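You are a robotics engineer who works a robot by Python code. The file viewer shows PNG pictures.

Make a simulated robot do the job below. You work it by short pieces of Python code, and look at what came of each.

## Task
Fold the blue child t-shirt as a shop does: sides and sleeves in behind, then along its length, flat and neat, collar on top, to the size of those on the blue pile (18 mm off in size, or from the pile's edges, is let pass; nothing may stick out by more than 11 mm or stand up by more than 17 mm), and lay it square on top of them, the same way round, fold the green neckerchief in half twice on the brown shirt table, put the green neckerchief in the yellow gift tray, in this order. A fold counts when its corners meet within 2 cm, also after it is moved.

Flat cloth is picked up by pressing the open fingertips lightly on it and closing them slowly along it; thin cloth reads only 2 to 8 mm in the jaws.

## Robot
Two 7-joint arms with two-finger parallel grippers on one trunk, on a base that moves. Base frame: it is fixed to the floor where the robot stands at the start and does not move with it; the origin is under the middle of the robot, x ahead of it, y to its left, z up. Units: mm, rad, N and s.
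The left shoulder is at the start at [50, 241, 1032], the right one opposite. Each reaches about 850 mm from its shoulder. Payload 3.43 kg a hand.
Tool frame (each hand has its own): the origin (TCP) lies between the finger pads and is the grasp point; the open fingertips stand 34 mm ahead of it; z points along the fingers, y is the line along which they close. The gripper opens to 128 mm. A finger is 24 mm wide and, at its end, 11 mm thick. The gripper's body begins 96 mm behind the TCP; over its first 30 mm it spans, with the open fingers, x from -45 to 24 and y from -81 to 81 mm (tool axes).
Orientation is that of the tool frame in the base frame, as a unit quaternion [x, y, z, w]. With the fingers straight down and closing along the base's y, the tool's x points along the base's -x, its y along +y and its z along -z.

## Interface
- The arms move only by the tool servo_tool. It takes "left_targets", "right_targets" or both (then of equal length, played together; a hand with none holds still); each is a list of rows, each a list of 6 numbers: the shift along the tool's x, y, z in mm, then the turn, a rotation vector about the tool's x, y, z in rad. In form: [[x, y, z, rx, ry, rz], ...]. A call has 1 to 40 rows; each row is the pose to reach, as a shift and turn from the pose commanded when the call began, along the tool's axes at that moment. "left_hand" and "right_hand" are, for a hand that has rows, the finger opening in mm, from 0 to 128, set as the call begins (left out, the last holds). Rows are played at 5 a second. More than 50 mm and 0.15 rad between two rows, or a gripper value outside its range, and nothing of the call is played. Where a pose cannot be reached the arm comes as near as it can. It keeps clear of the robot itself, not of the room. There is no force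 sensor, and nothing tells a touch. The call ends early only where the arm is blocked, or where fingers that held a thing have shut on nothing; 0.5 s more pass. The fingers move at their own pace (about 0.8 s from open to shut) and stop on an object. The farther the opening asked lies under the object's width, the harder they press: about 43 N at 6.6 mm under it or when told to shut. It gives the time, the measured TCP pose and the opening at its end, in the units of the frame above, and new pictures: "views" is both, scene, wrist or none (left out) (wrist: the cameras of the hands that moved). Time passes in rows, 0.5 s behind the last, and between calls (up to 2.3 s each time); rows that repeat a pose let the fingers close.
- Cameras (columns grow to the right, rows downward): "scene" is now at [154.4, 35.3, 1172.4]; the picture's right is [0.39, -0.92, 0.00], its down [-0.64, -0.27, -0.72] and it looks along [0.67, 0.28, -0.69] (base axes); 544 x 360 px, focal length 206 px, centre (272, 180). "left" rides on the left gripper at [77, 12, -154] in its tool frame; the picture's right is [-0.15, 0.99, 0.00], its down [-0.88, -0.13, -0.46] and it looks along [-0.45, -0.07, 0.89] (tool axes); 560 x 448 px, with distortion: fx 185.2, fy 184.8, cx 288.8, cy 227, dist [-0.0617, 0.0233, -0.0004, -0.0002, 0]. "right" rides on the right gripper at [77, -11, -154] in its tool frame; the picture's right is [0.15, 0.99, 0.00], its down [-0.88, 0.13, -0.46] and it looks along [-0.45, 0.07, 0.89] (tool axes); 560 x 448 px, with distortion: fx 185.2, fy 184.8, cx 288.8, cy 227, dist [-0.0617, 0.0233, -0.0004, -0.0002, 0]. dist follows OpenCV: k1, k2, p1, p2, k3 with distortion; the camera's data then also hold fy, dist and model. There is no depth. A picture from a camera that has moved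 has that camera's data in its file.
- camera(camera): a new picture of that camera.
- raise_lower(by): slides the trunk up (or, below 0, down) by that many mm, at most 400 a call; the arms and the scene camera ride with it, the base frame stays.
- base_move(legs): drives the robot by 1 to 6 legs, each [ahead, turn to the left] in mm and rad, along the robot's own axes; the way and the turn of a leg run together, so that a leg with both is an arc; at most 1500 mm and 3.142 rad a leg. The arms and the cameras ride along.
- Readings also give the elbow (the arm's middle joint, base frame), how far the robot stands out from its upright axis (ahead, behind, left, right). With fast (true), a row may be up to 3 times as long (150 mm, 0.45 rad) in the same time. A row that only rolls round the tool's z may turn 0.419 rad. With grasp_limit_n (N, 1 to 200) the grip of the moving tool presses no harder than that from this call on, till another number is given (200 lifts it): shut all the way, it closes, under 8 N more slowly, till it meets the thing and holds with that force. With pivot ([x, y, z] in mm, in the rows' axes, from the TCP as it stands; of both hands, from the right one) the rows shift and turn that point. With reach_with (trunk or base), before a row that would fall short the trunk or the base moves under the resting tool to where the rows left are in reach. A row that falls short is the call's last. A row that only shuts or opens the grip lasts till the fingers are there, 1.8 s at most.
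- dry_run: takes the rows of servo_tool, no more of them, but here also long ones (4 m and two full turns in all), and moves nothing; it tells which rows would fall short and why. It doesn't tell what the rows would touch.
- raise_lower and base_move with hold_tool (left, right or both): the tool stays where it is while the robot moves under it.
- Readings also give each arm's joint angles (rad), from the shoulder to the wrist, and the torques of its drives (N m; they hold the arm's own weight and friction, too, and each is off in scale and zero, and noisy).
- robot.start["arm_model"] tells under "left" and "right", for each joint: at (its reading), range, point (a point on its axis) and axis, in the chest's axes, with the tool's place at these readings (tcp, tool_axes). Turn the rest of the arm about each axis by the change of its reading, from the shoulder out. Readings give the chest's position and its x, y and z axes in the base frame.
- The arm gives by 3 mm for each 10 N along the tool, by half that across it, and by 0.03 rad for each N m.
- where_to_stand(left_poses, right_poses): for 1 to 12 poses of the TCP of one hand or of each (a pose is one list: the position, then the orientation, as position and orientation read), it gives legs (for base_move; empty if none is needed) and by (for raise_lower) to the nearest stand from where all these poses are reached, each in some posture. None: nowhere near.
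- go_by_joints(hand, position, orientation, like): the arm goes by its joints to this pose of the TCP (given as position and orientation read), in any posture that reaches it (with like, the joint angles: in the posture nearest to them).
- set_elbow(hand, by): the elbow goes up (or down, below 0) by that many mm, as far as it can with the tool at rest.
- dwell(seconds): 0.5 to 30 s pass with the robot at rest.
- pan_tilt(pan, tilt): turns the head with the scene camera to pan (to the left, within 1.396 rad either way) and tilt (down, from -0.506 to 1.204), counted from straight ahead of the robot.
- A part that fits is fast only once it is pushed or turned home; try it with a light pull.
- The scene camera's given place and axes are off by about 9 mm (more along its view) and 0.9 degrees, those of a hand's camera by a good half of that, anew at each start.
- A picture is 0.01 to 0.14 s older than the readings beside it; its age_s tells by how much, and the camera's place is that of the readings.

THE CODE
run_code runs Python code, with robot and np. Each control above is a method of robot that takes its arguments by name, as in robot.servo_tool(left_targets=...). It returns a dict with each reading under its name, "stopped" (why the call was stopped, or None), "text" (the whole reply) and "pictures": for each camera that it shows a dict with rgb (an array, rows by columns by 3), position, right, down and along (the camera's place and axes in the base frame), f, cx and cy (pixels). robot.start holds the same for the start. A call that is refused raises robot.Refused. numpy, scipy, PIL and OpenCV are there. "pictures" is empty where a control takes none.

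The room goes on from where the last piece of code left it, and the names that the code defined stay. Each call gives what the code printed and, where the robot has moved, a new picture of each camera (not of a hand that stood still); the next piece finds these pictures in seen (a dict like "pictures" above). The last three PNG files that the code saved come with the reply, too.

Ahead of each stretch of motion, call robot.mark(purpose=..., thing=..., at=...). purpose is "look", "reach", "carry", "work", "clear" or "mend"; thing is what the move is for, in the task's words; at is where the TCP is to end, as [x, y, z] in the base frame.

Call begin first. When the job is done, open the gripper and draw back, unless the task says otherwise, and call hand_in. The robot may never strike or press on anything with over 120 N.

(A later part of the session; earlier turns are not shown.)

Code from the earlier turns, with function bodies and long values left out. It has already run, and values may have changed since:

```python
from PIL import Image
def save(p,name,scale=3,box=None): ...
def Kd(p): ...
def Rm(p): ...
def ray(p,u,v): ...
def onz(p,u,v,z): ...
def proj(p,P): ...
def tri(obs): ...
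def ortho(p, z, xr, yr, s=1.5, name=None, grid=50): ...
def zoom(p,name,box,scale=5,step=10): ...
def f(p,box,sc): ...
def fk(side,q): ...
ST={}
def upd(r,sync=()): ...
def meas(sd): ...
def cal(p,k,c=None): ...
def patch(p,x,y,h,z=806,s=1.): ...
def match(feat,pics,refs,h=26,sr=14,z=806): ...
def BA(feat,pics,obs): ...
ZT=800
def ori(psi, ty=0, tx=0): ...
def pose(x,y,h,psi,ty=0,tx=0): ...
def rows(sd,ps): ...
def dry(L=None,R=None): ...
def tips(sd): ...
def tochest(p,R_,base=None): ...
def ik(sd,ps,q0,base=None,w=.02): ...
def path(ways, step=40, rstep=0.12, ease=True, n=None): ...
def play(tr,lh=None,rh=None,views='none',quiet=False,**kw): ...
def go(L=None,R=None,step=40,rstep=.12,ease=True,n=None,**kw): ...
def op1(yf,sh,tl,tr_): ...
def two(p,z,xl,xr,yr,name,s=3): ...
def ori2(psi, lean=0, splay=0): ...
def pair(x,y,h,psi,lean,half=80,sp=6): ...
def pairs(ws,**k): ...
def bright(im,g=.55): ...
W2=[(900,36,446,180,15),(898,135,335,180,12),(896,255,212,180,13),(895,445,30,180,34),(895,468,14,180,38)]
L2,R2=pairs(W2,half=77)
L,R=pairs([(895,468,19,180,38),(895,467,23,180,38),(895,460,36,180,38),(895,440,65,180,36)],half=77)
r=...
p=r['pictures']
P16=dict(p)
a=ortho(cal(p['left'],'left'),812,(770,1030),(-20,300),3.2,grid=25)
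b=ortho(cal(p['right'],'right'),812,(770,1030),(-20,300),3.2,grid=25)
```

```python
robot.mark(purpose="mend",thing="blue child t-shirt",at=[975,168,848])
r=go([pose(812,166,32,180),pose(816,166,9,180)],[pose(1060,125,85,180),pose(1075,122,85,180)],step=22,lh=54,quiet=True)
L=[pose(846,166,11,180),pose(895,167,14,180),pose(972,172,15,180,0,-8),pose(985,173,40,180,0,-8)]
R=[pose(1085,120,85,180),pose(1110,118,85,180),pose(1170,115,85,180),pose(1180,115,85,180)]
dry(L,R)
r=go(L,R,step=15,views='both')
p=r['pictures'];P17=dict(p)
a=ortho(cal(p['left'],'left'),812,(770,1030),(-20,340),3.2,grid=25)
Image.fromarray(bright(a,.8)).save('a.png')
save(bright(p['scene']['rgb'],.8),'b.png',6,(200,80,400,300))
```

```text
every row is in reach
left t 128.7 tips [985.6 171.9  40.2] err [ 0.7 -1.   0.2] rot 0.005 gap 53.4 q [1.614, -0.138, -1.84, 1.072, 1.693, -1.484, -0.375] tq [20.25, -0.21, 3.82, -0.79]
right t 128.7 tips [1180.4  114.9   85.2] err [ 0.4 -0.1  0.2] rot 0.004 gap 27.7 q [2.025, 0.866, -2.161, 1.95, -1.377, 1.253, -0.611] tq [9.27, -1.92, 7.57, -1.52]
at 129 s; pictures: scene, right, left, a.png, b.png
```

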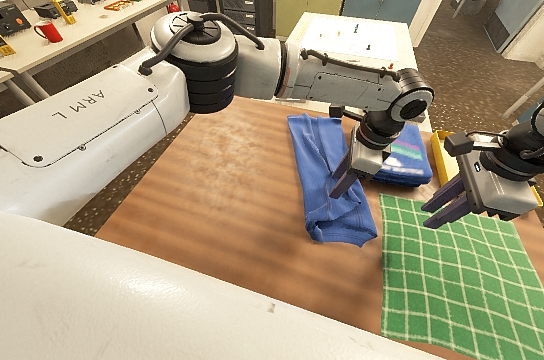

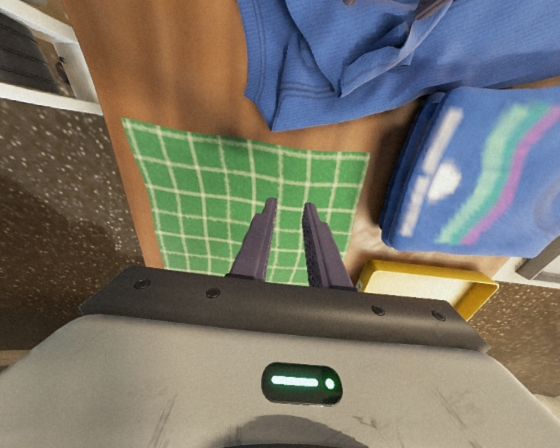

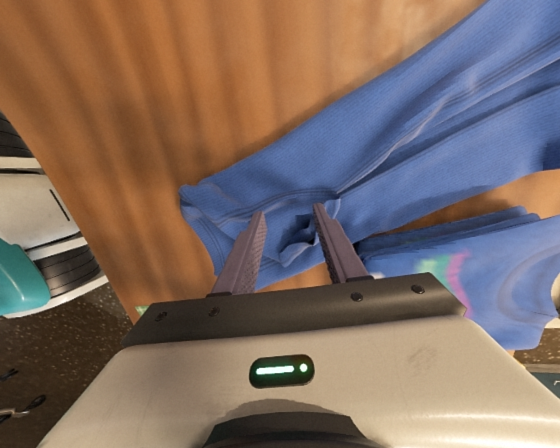

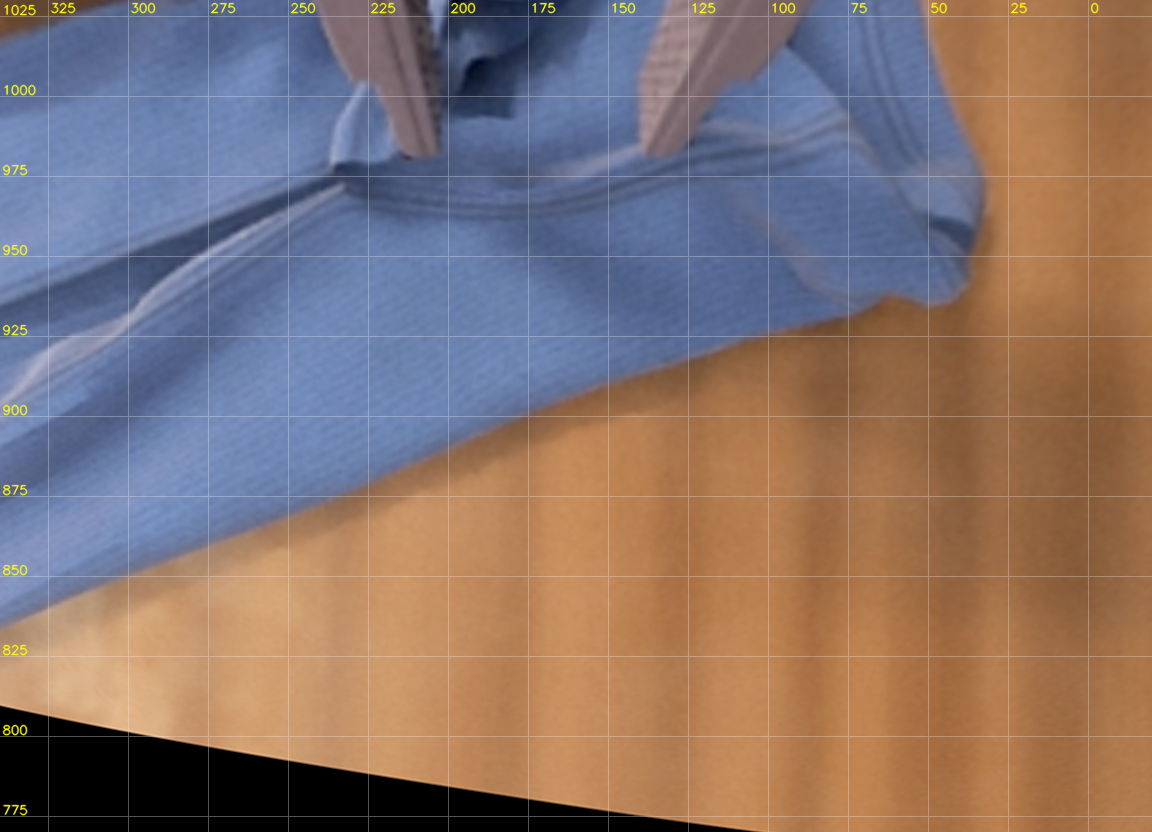

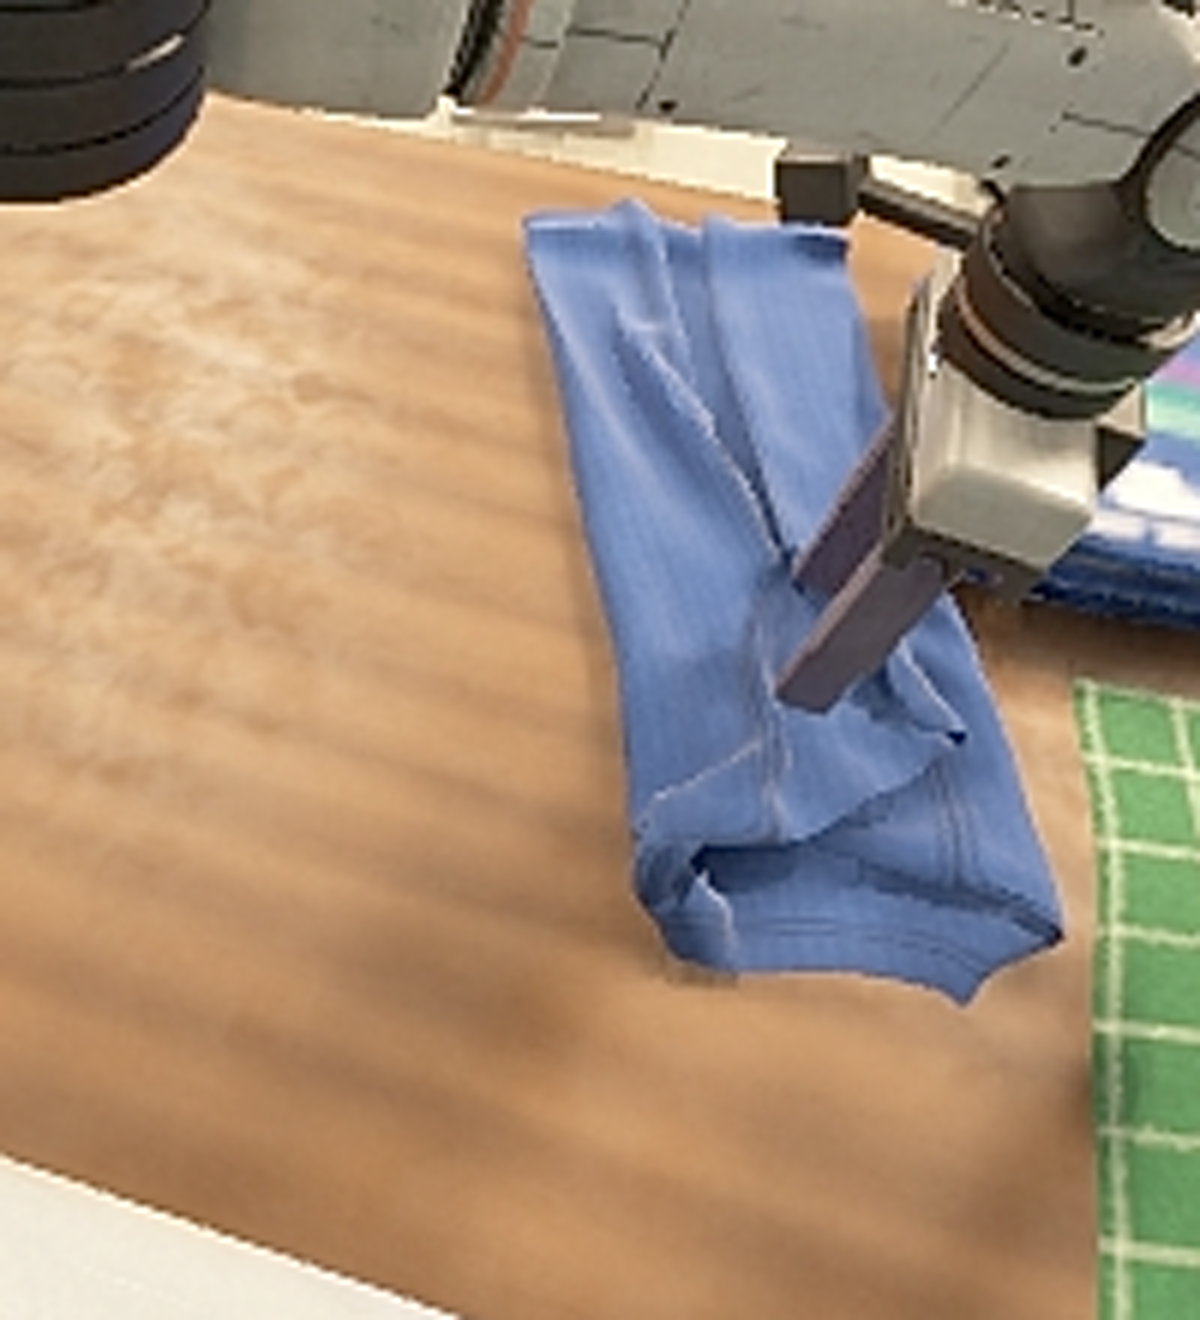

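```python
Image.fromarray(bright(ortho(cal(P17['scene'],'scene'),808,(740,1160),(-40,520),2.6),.8)).save('a.png')
save(bright(P17['right']['rgb'],.85),'b.png',6,(225,0,485,150))
save(bright(P17['left']['rgb'],.85),'c.png',7,(165,140,385,300))
```

```text
at 129 s; pictures: a.png, b.png, c.png
```

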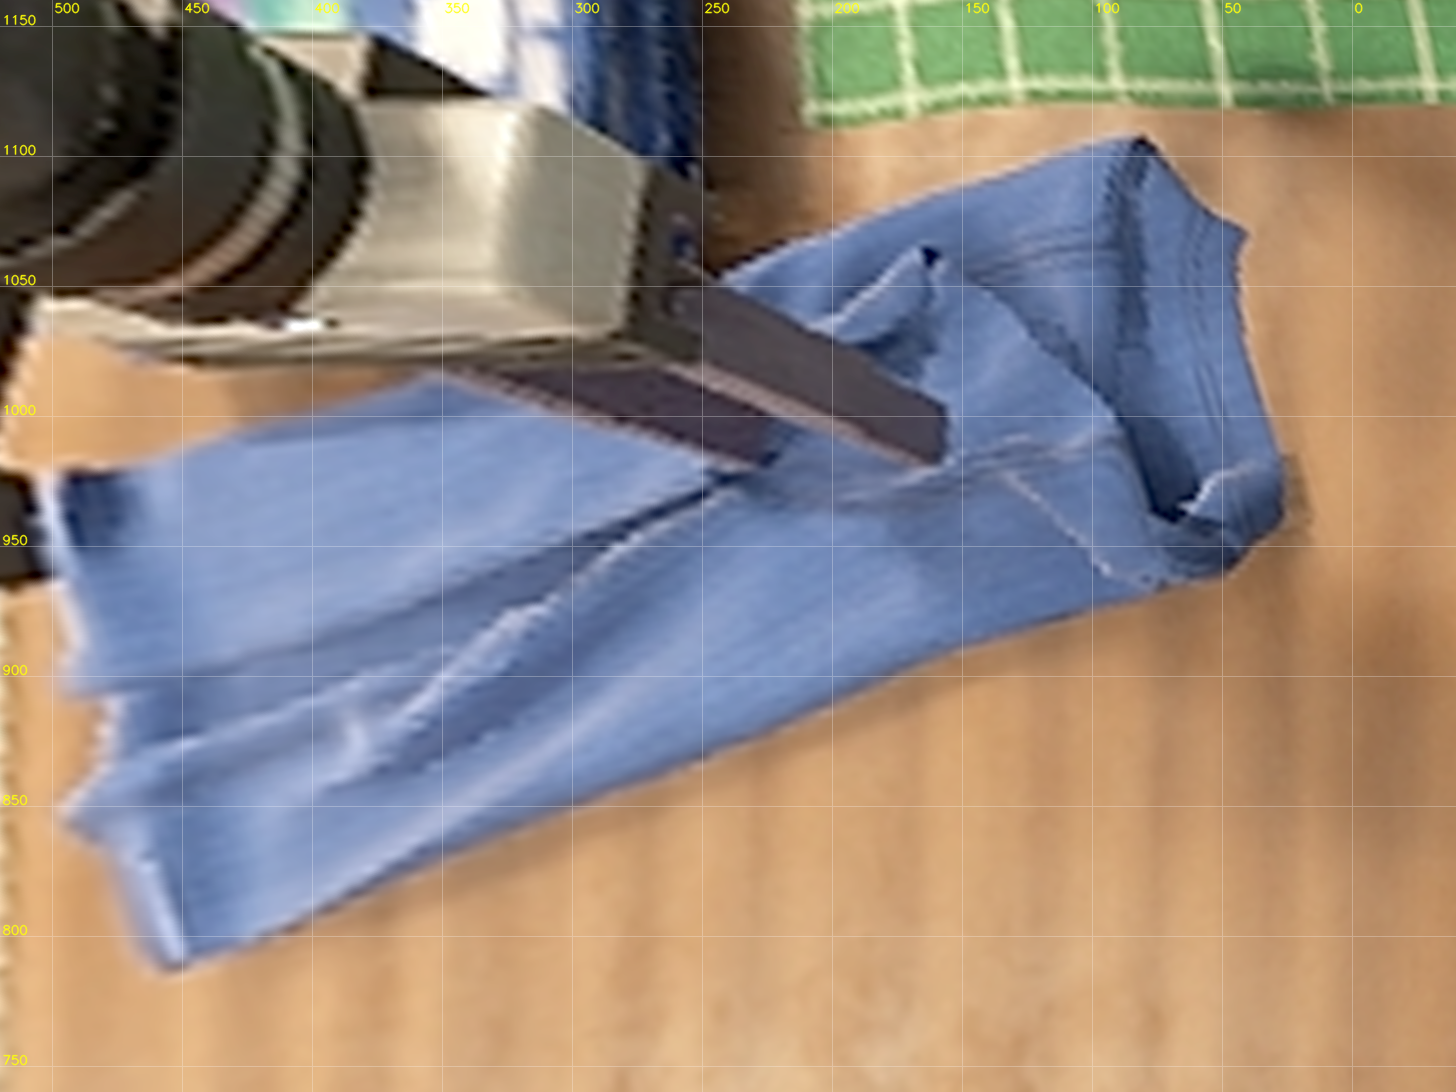

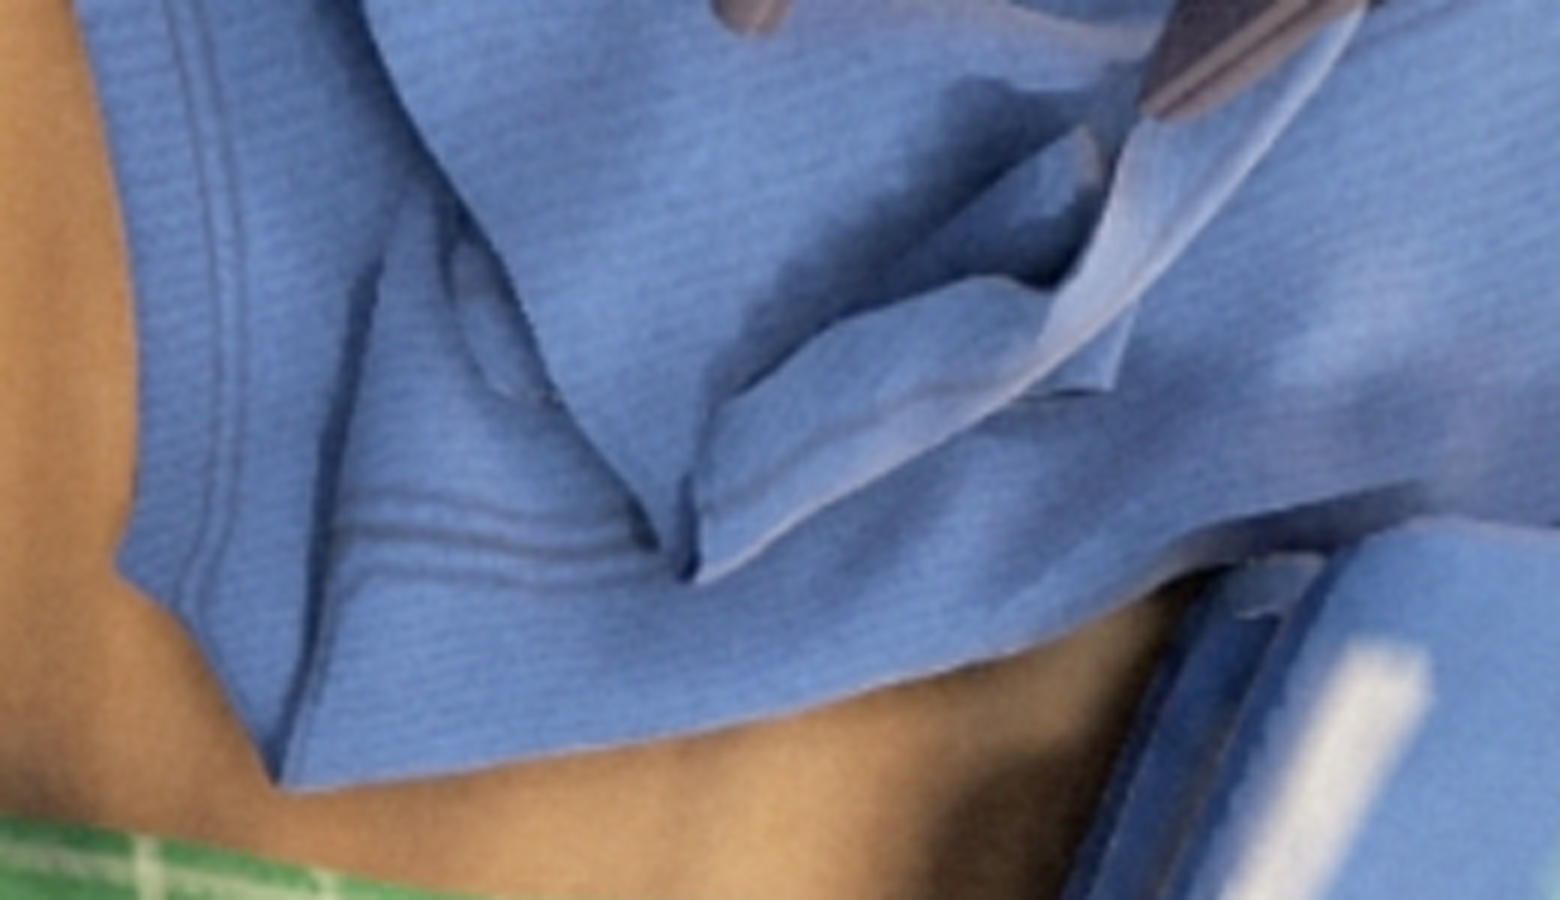

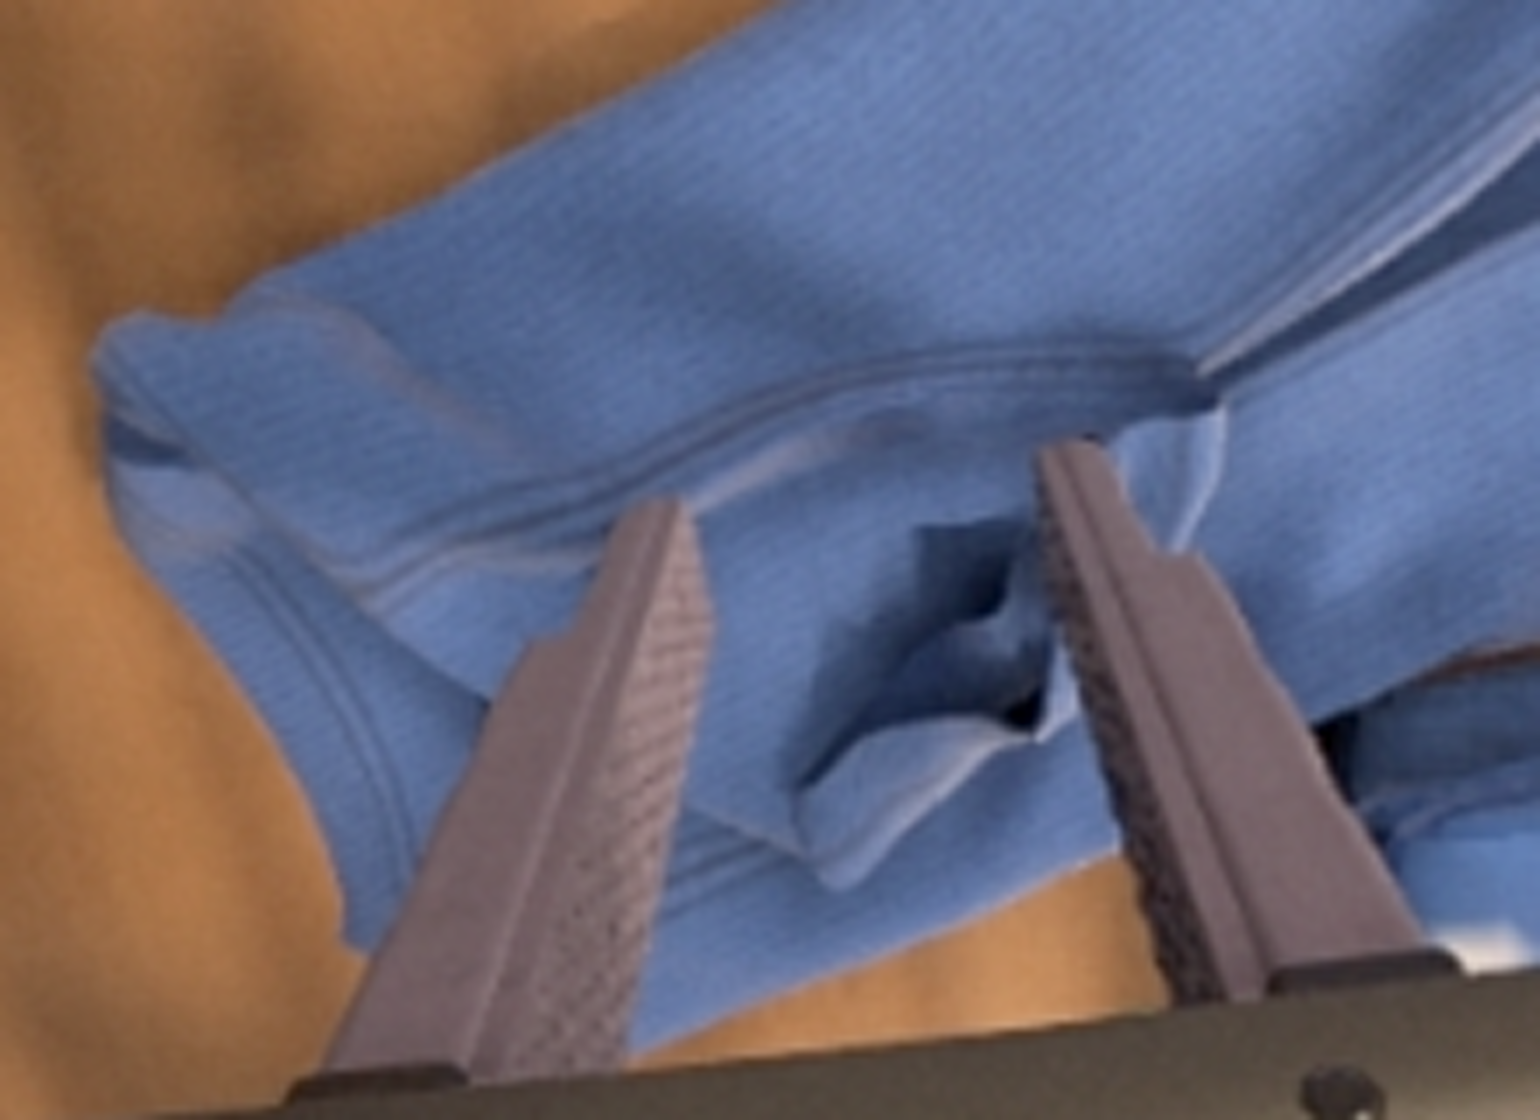

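```python
def hp(x,y,h,psi,lean=0,sp=0):
    R_=ori2(psi,lean,sp);return np.array([x,y,ZT+h])-34*R_[:,2],R_
r=robot.camera(camera='scene')
robot.mark(purpose="mend",thing="blue child t-shirt",at=[943,59,836])
L=[hp(975,160,68,182,0,-6),hp(943,59,42,197,0,-4)]
R=[hp(1170,113,80,182,0,4),hp(1079,113,42,197,0,13)]
L1=[hp(943,59,2,197,0,-4)];R1=[hp(1079,113,3,197,0,13)]
L2=[hp(923,48,2,197,0,-4)]
L3=[hp(850,-5,2,187,-3,-4),hp(822,-62,2,180,-8,-4)];R3=[hp(1011,31,3,187,0,13),hp(987,-46,3,180,-3,13)]
dry(L+L1+L2+L3,R+R1+R1+R3)
r=go(L[:1],R[:1],step=25,ease=False,quiet=True)
r=go(L[1:],R[1:],step=35,lh=0,rh=0,views='wrist')
p=r['pictures']
a=ortho(cal(p['left'],'left'),810,(880,1130),(-10,260),3.2,grid=25);b=ortho(cal(p['right'],'right'),810,(880,1130),(-10,260),3.2,grid=25)
Image.fromarray(bright(np.vstack([b,a]),.8)).save('a.png')
```

```text
every row is in reach
left t 131.6 tips [943.   58.2  43. ] err [-0.1 -0.8  1. ] rot 0.003 gap 7.4 q [1.688, 0.265, -1.848, 1.888, 1.58, -1.232, 0.337] tq [16.39, 0.03, 4.3, -0.44]
right t 131.6 tips [1079.4  112.9   41.8] err [ 0.4 -0.1 -0.2] rot 0.002 gap 0.0 q [1.822, 0.726, -2.079, 1.855, -1.286, 1.049, -0.888] tq [10.96, -0.15, 7.67, -0.3]
at 132 s; pictures: scene, right, left, a.png
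```

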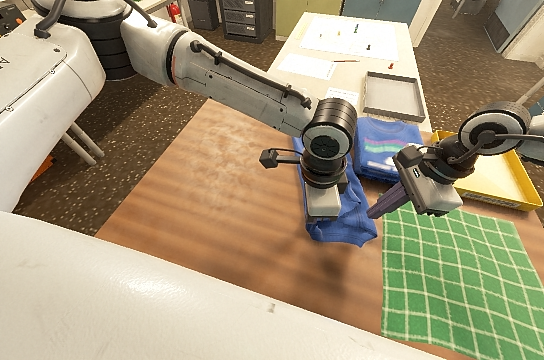

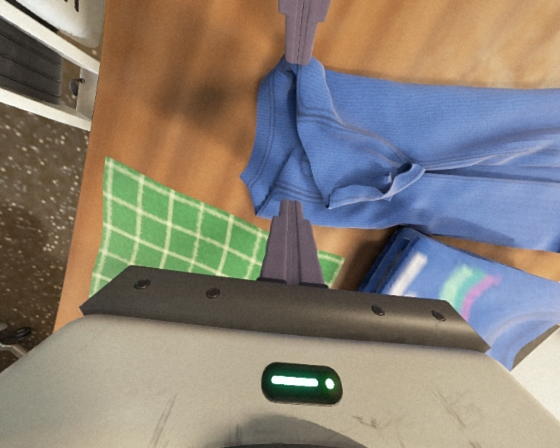

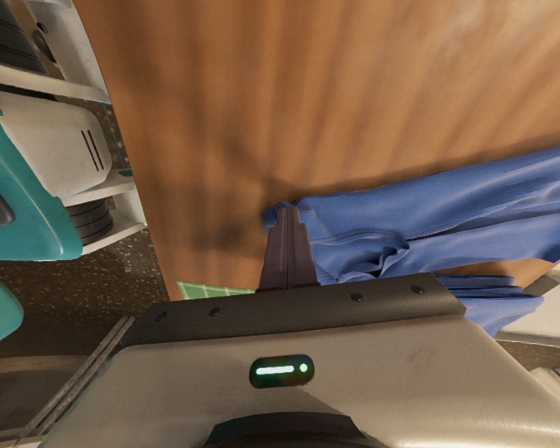

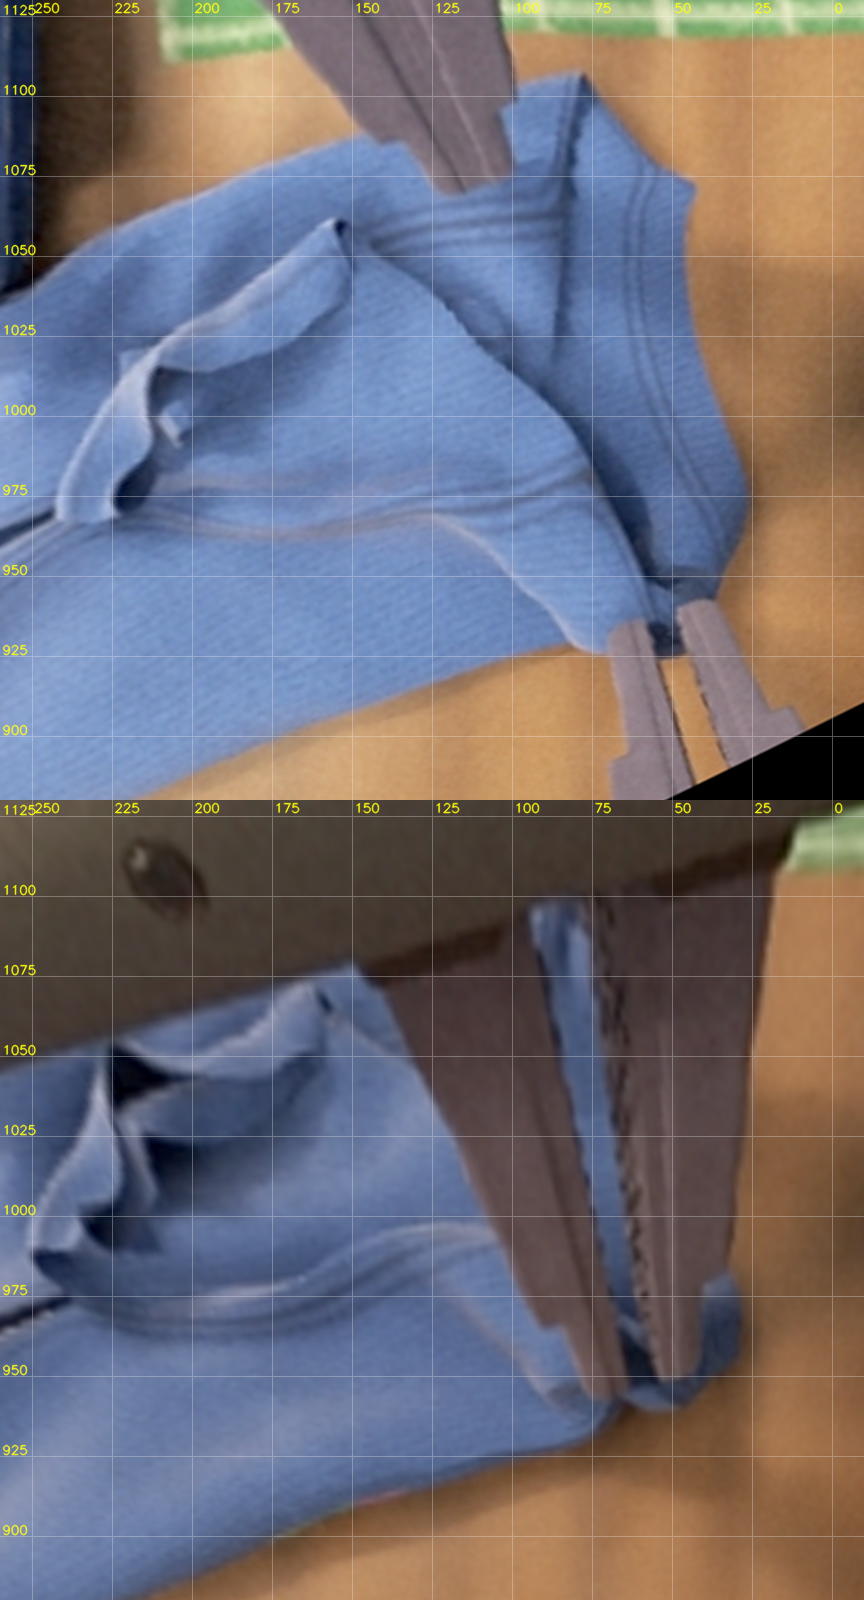

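```python
r=go([hp(938,61,30,197,0,-4)],[hp(1080,112,3,197,0,13)],step=16,quiet=True)
r=go([hp(936,61,2.5,197,0,-4)],None,step=10)
r=go([hp(917,50,2.5,197,0,-4)],None,step=6,views='none')
P18={k:robot.camera(camera=k)['pictures'][k] for k in('left','right')}
save(bright(P18['right']['rgb'],.85),'a.png',6,(215,0,475,250));save(bright(P18['left']['rgb'],.85),'b.png',6,(215,150,475,300))
print(ST['right_position'],ST['right_joint torques'])
```

```text
left t 134.1 tips [936.6  59.7   4.8] err [ 0.5 -1.4  2.3] rot 0.006 gap 0.0 q [1.623, 0.265, -1.915, 1.869, 1.496, -1.169, 0.337] tq [15.79, -0.43, 3.33, 0.03]
left t 135.6 tips [917.2  48.7   3.8] err [ 0.1 -1.3  1.3] rot 0.005 gap 0.0 q [1.63, 0.326, -1.93, 1.951, 1.468, -1.166, 0.361] tq [16.72, -1.03, 3.98, -0.06]
[1087.1, 114.2, 838.8] [8.97, -0.4, 5.11, -0.64, -0.14, -0.13, -0.02]
at 136 s; pictures: scene, right, left, a.png, b.png
```

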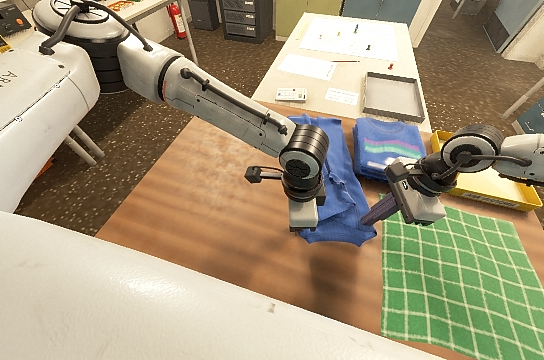

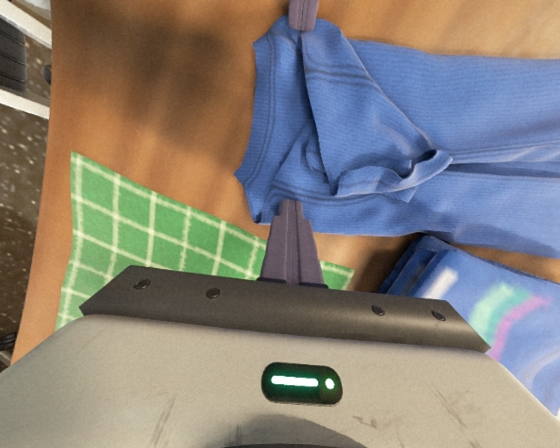

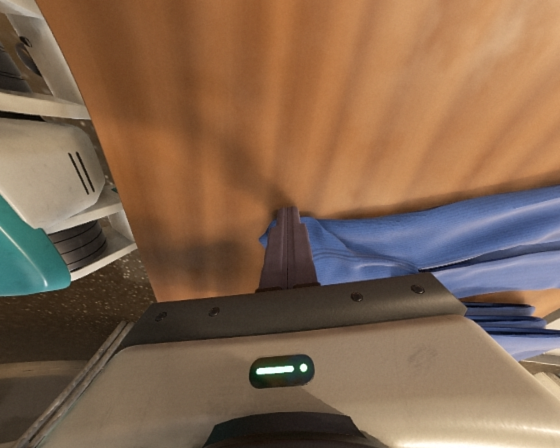

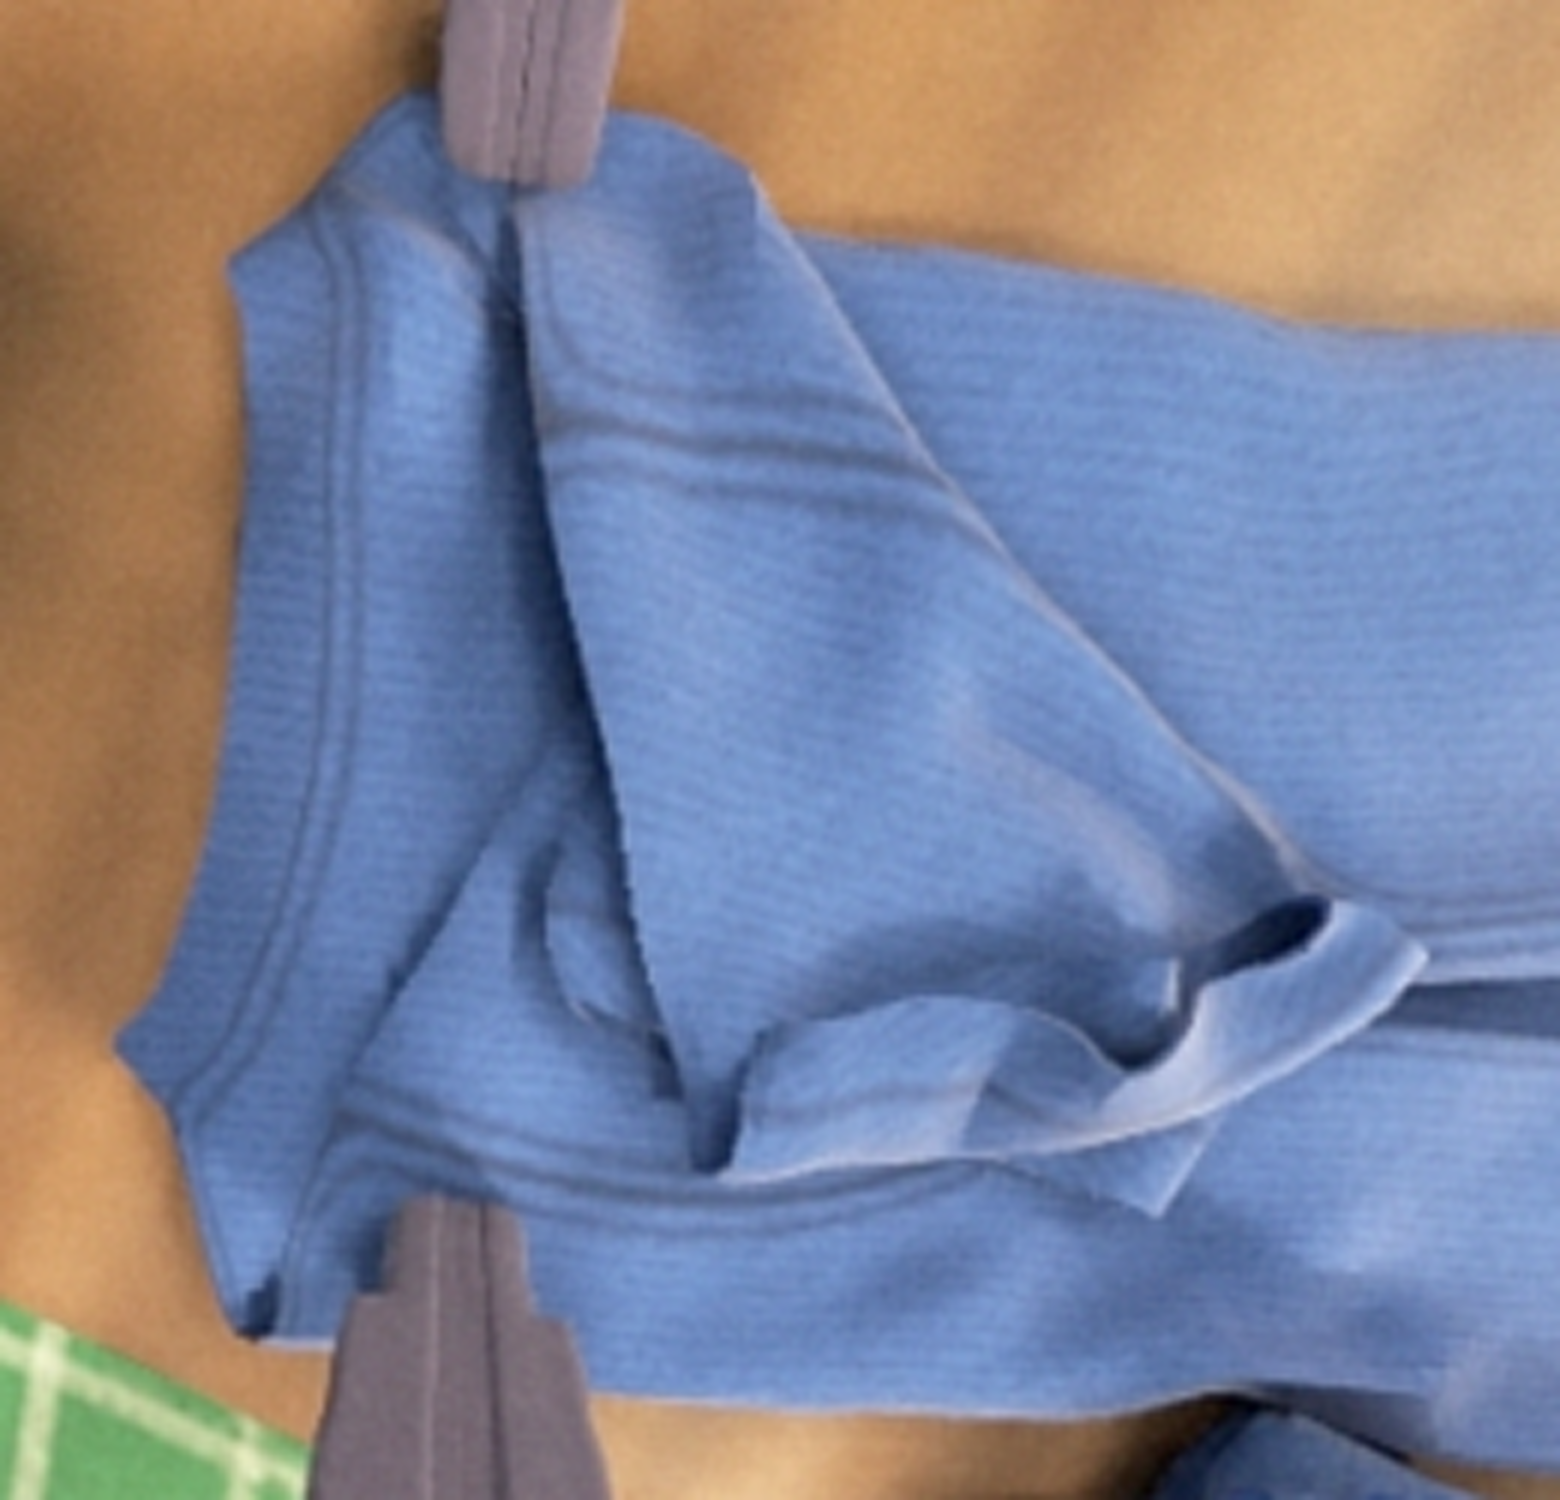

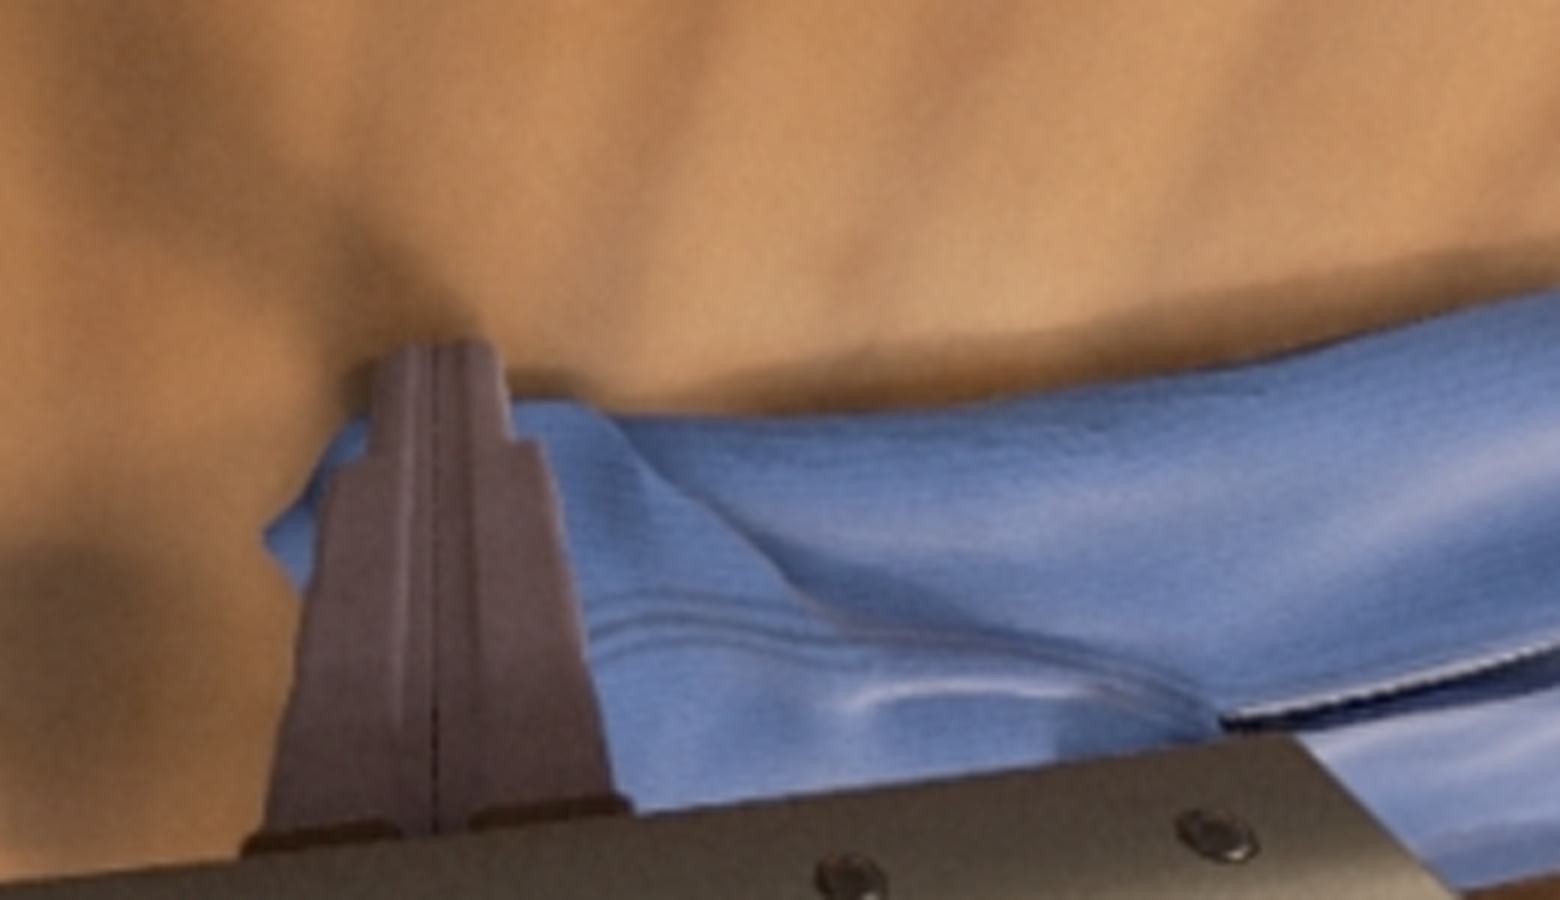

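```python
robot.mark(purpose="mend",thing="blue child t-shirt",at=[820,-58,836])
L=[hp(868,-8,2,188,-3,-4),hp(820,-60,2,179,-8,-4)];R=[hp(1038,27,3,188,0,13),hp(993,-50,3,179,-4,13)]
dry(L,R)
r=go(L,R,step=16,views='both')
p=r['pictures'];P19=dict(p)
Image.fromarray(bright(ortho(cal(p['scene'],'scene'),808,(760,1060),(-130,420),2.6),.8)).save('a.png')
Image.fromarray(bright(ortho(cal(p['right'],'right'),808,(780,1040),(-130,300),3.2,grid=25),.8)).save('b.png')
Image.fromarray(bright(ortho(cal(p['left'],'left'),808,(780,1040),(-130,300),3.2,grid=25),.8)).save('c.png')
```

```text
every row is in reach
left t 138.6 tips [820.1 -60.8   3.1] err [ 0.1 -0.7  1.1] rot 0.007 gap 0.0 q [1.658, 0.66, -2.037, 2.337, 1.473, -1.145, 0.063] tq [13.97, -0.63, 3.44, 0.65]
right t 138.6 tips [993.6 -48.    5.8] err [0.6 1.8 2.9] rot 0.006 gap 0.0 q [1.754, 0.527, -2.131, 2.337, -1.784, 0.892, 0.265] tq [6.06, -0.86, 3.25, 1.82]
at 139 s; pictures: scene, right, left, a.png, b.png, c.png
```

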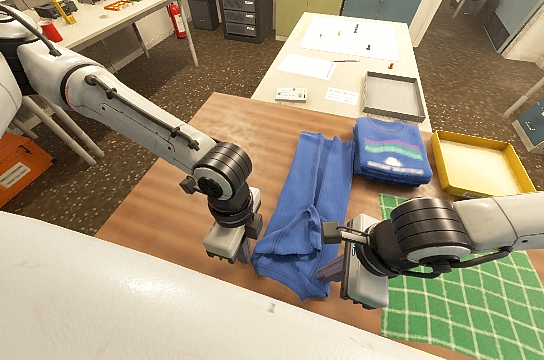

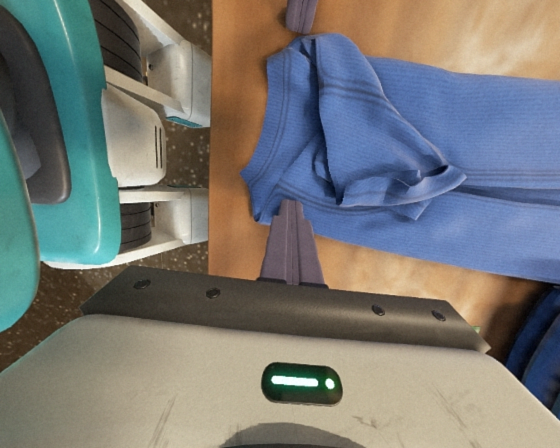

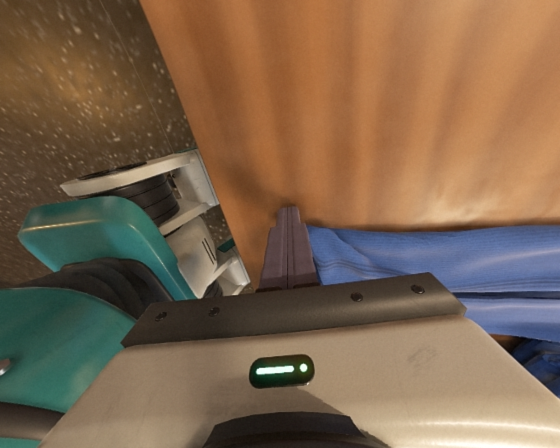

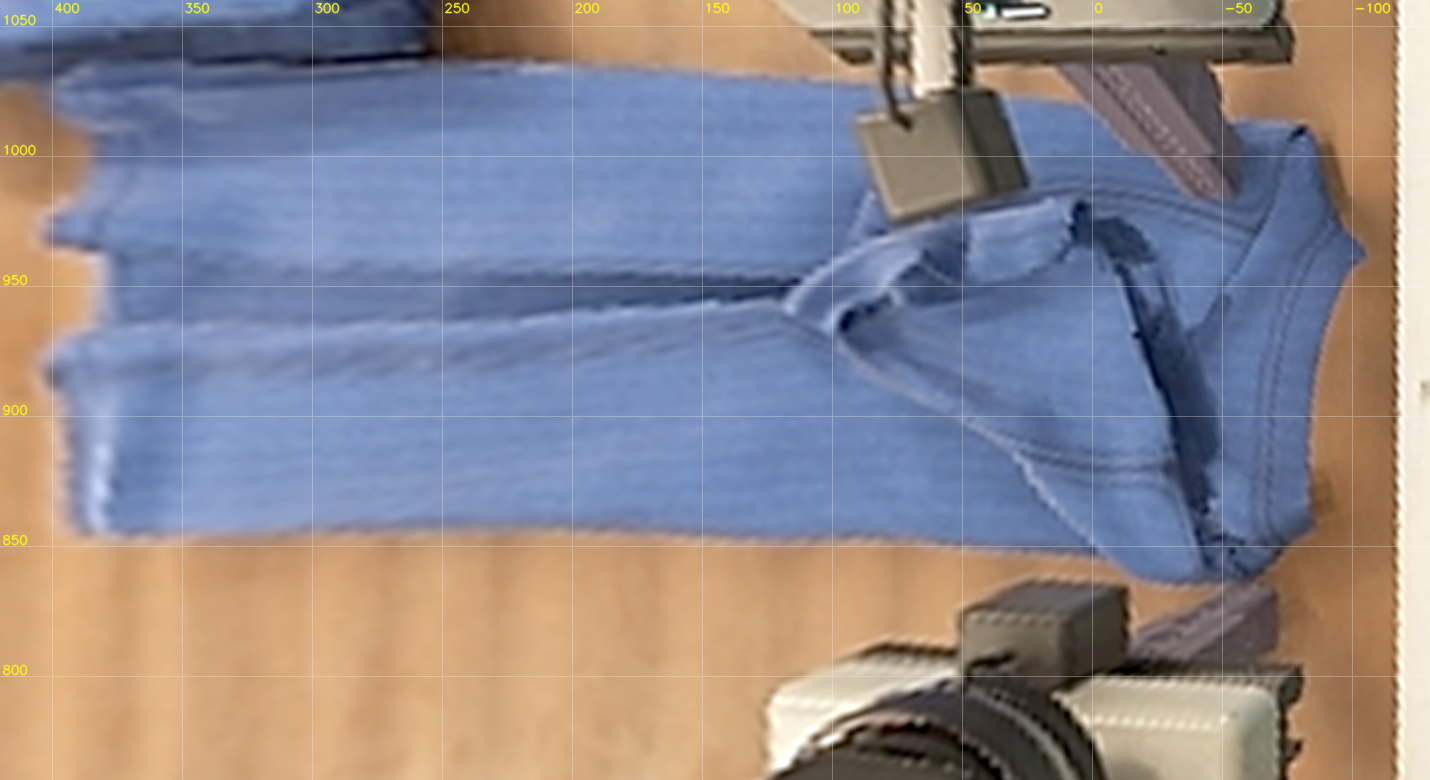

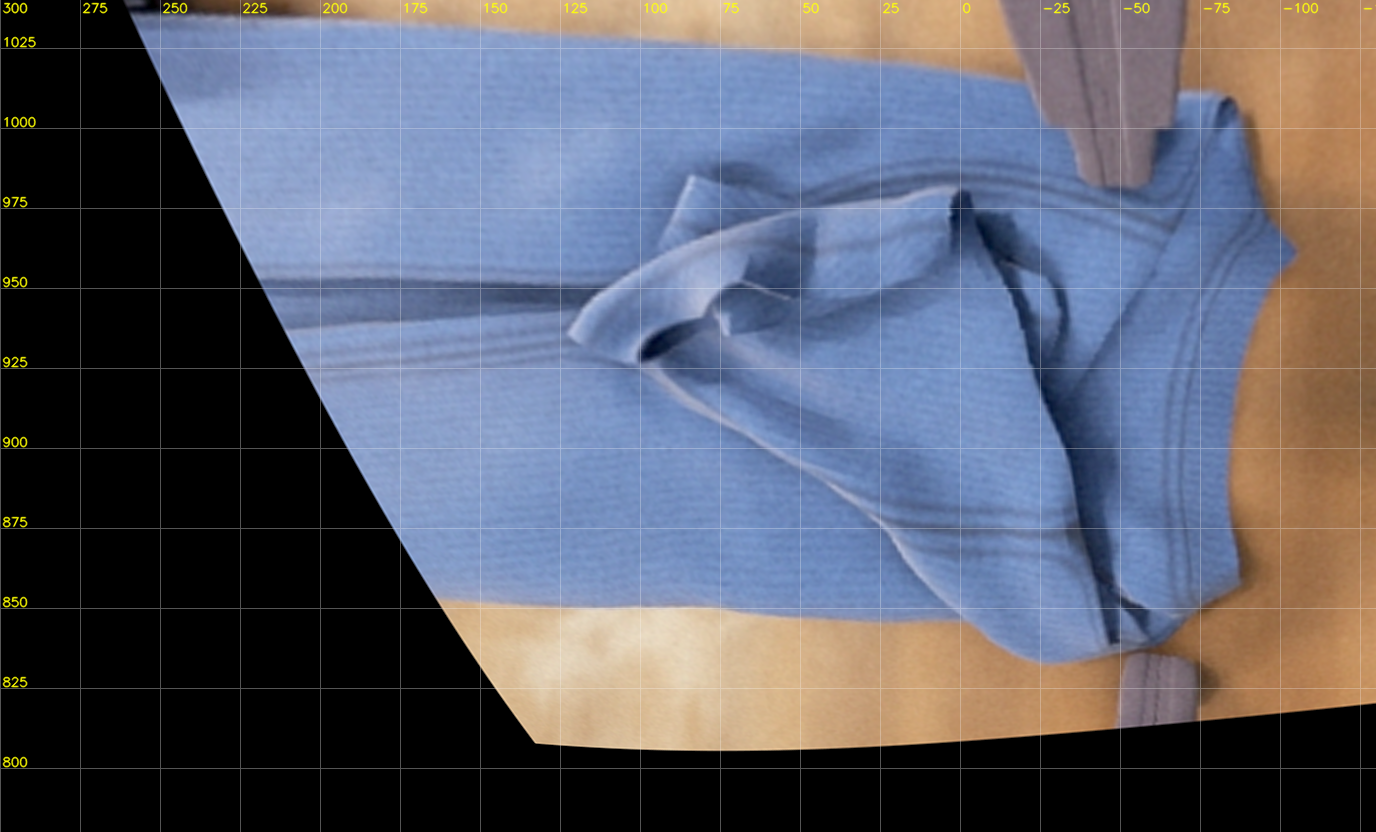

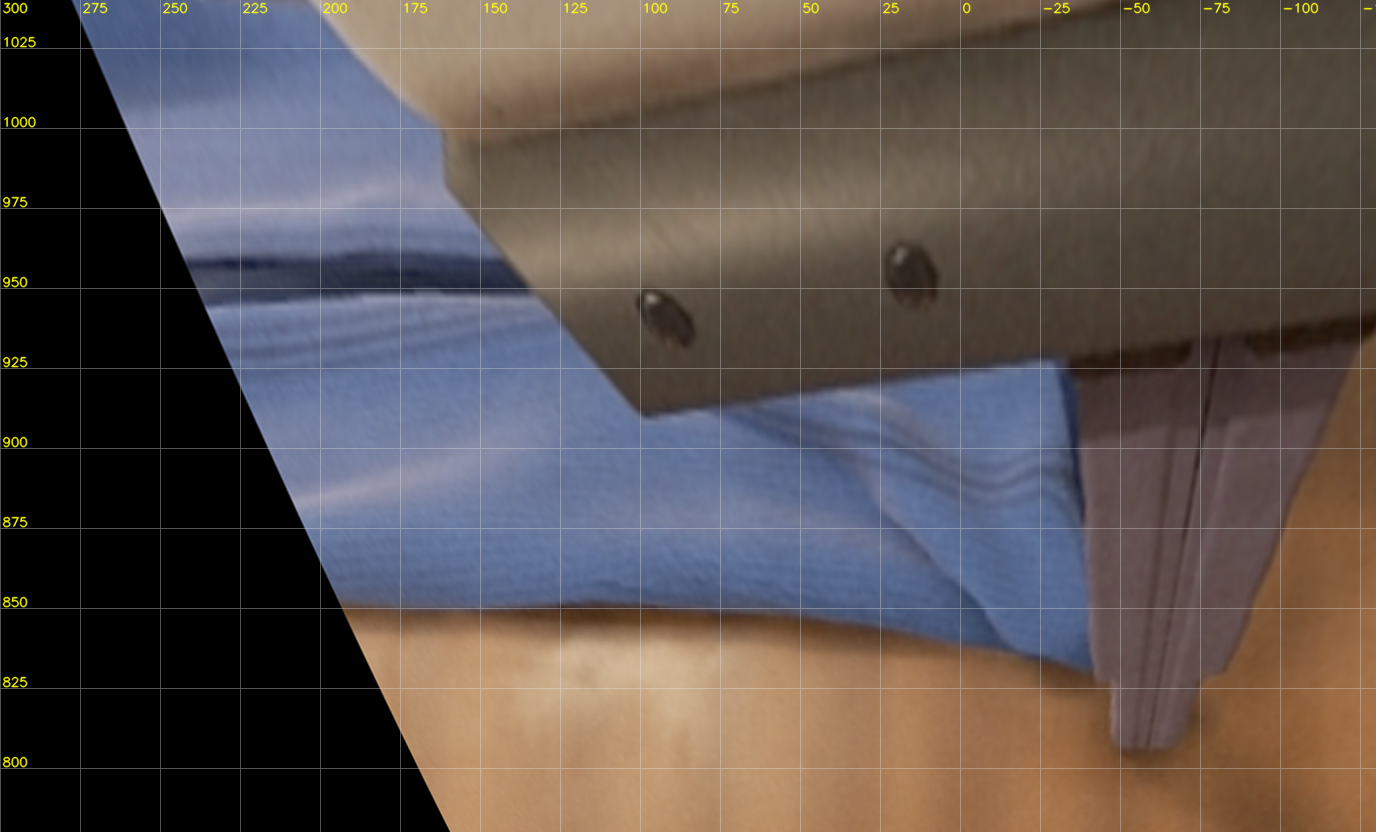

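```python
robot.mark(purpose="mend",thing="blue child t-shirt",at=[840,-60,836])
L=[hp(818,-58,25,179,-8,-4),hp(828,-45,50,180,-6,-6),hp(846,-28,45,180,-5,-6)]
R=[hp(995,-46,40,179,-3,15),hp(985,70,80,180,0,25),hp(872,125,42,180,0,34)]
L1=[hp(846,-28,40,180,-5,-6),hp(846,-28,3,180,-5,-6)];R1=[hp(870,125,8.5,180,0,34)]*2
L2=[hp(838,-58,3,180,-8,-6)]
dry(L+L1+L2,R+R1+R1[:1])
r=go(L,R,step=38,quiet=True)
r=go(L1,R1,step=14)
r=go(L2,None,step=7,views='none')
P20={k:robot.camera(camera=k)['pictures'][k] for k in('left','right','scene')}
Image.fromarray(bright(ortho(cal(P20['right'],'right'),808,(780,1040),(-130,300),3.2,grid=25),.8)).save('b.png')
save(bright(P20['left']['rgb'],.85),'c.png',5,(240,150,560,310))
```

```text
every row is in reach
left t 142.8 tips [846.4 -29.1   5.5] err [ 0.3 -0.9  2.5] rot 0.008 gap 0.0 q [1.658, 0.607, -2.004, 2.262, 1.466, -1.114, 0.072] tq [12.67, -0.59, 2.41, 0.54]
right t 142.8 tips [870.3 124.5  10.1] err [ 0.3 -0.5  1.6] rot 0.005 gap 0.0 q [1.539, 0.405, -1.939, 1.688, -1.393, 0.637, -0.428] tq [10.3, -0.07, 6.56, -0.12]
left t 144.2 tips [838.2 -57.4   5.6] err [0.1 0.4 2.6] rot 0.008 gap 0.0 q [1.662, 0.63, -2.03, 2.328, 1.464, -1.105, 0.112] tq [11.04, -0.92, 2.37, 1.25]
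at 144 s; pictures: scene, right, left, b.png, c.png
```

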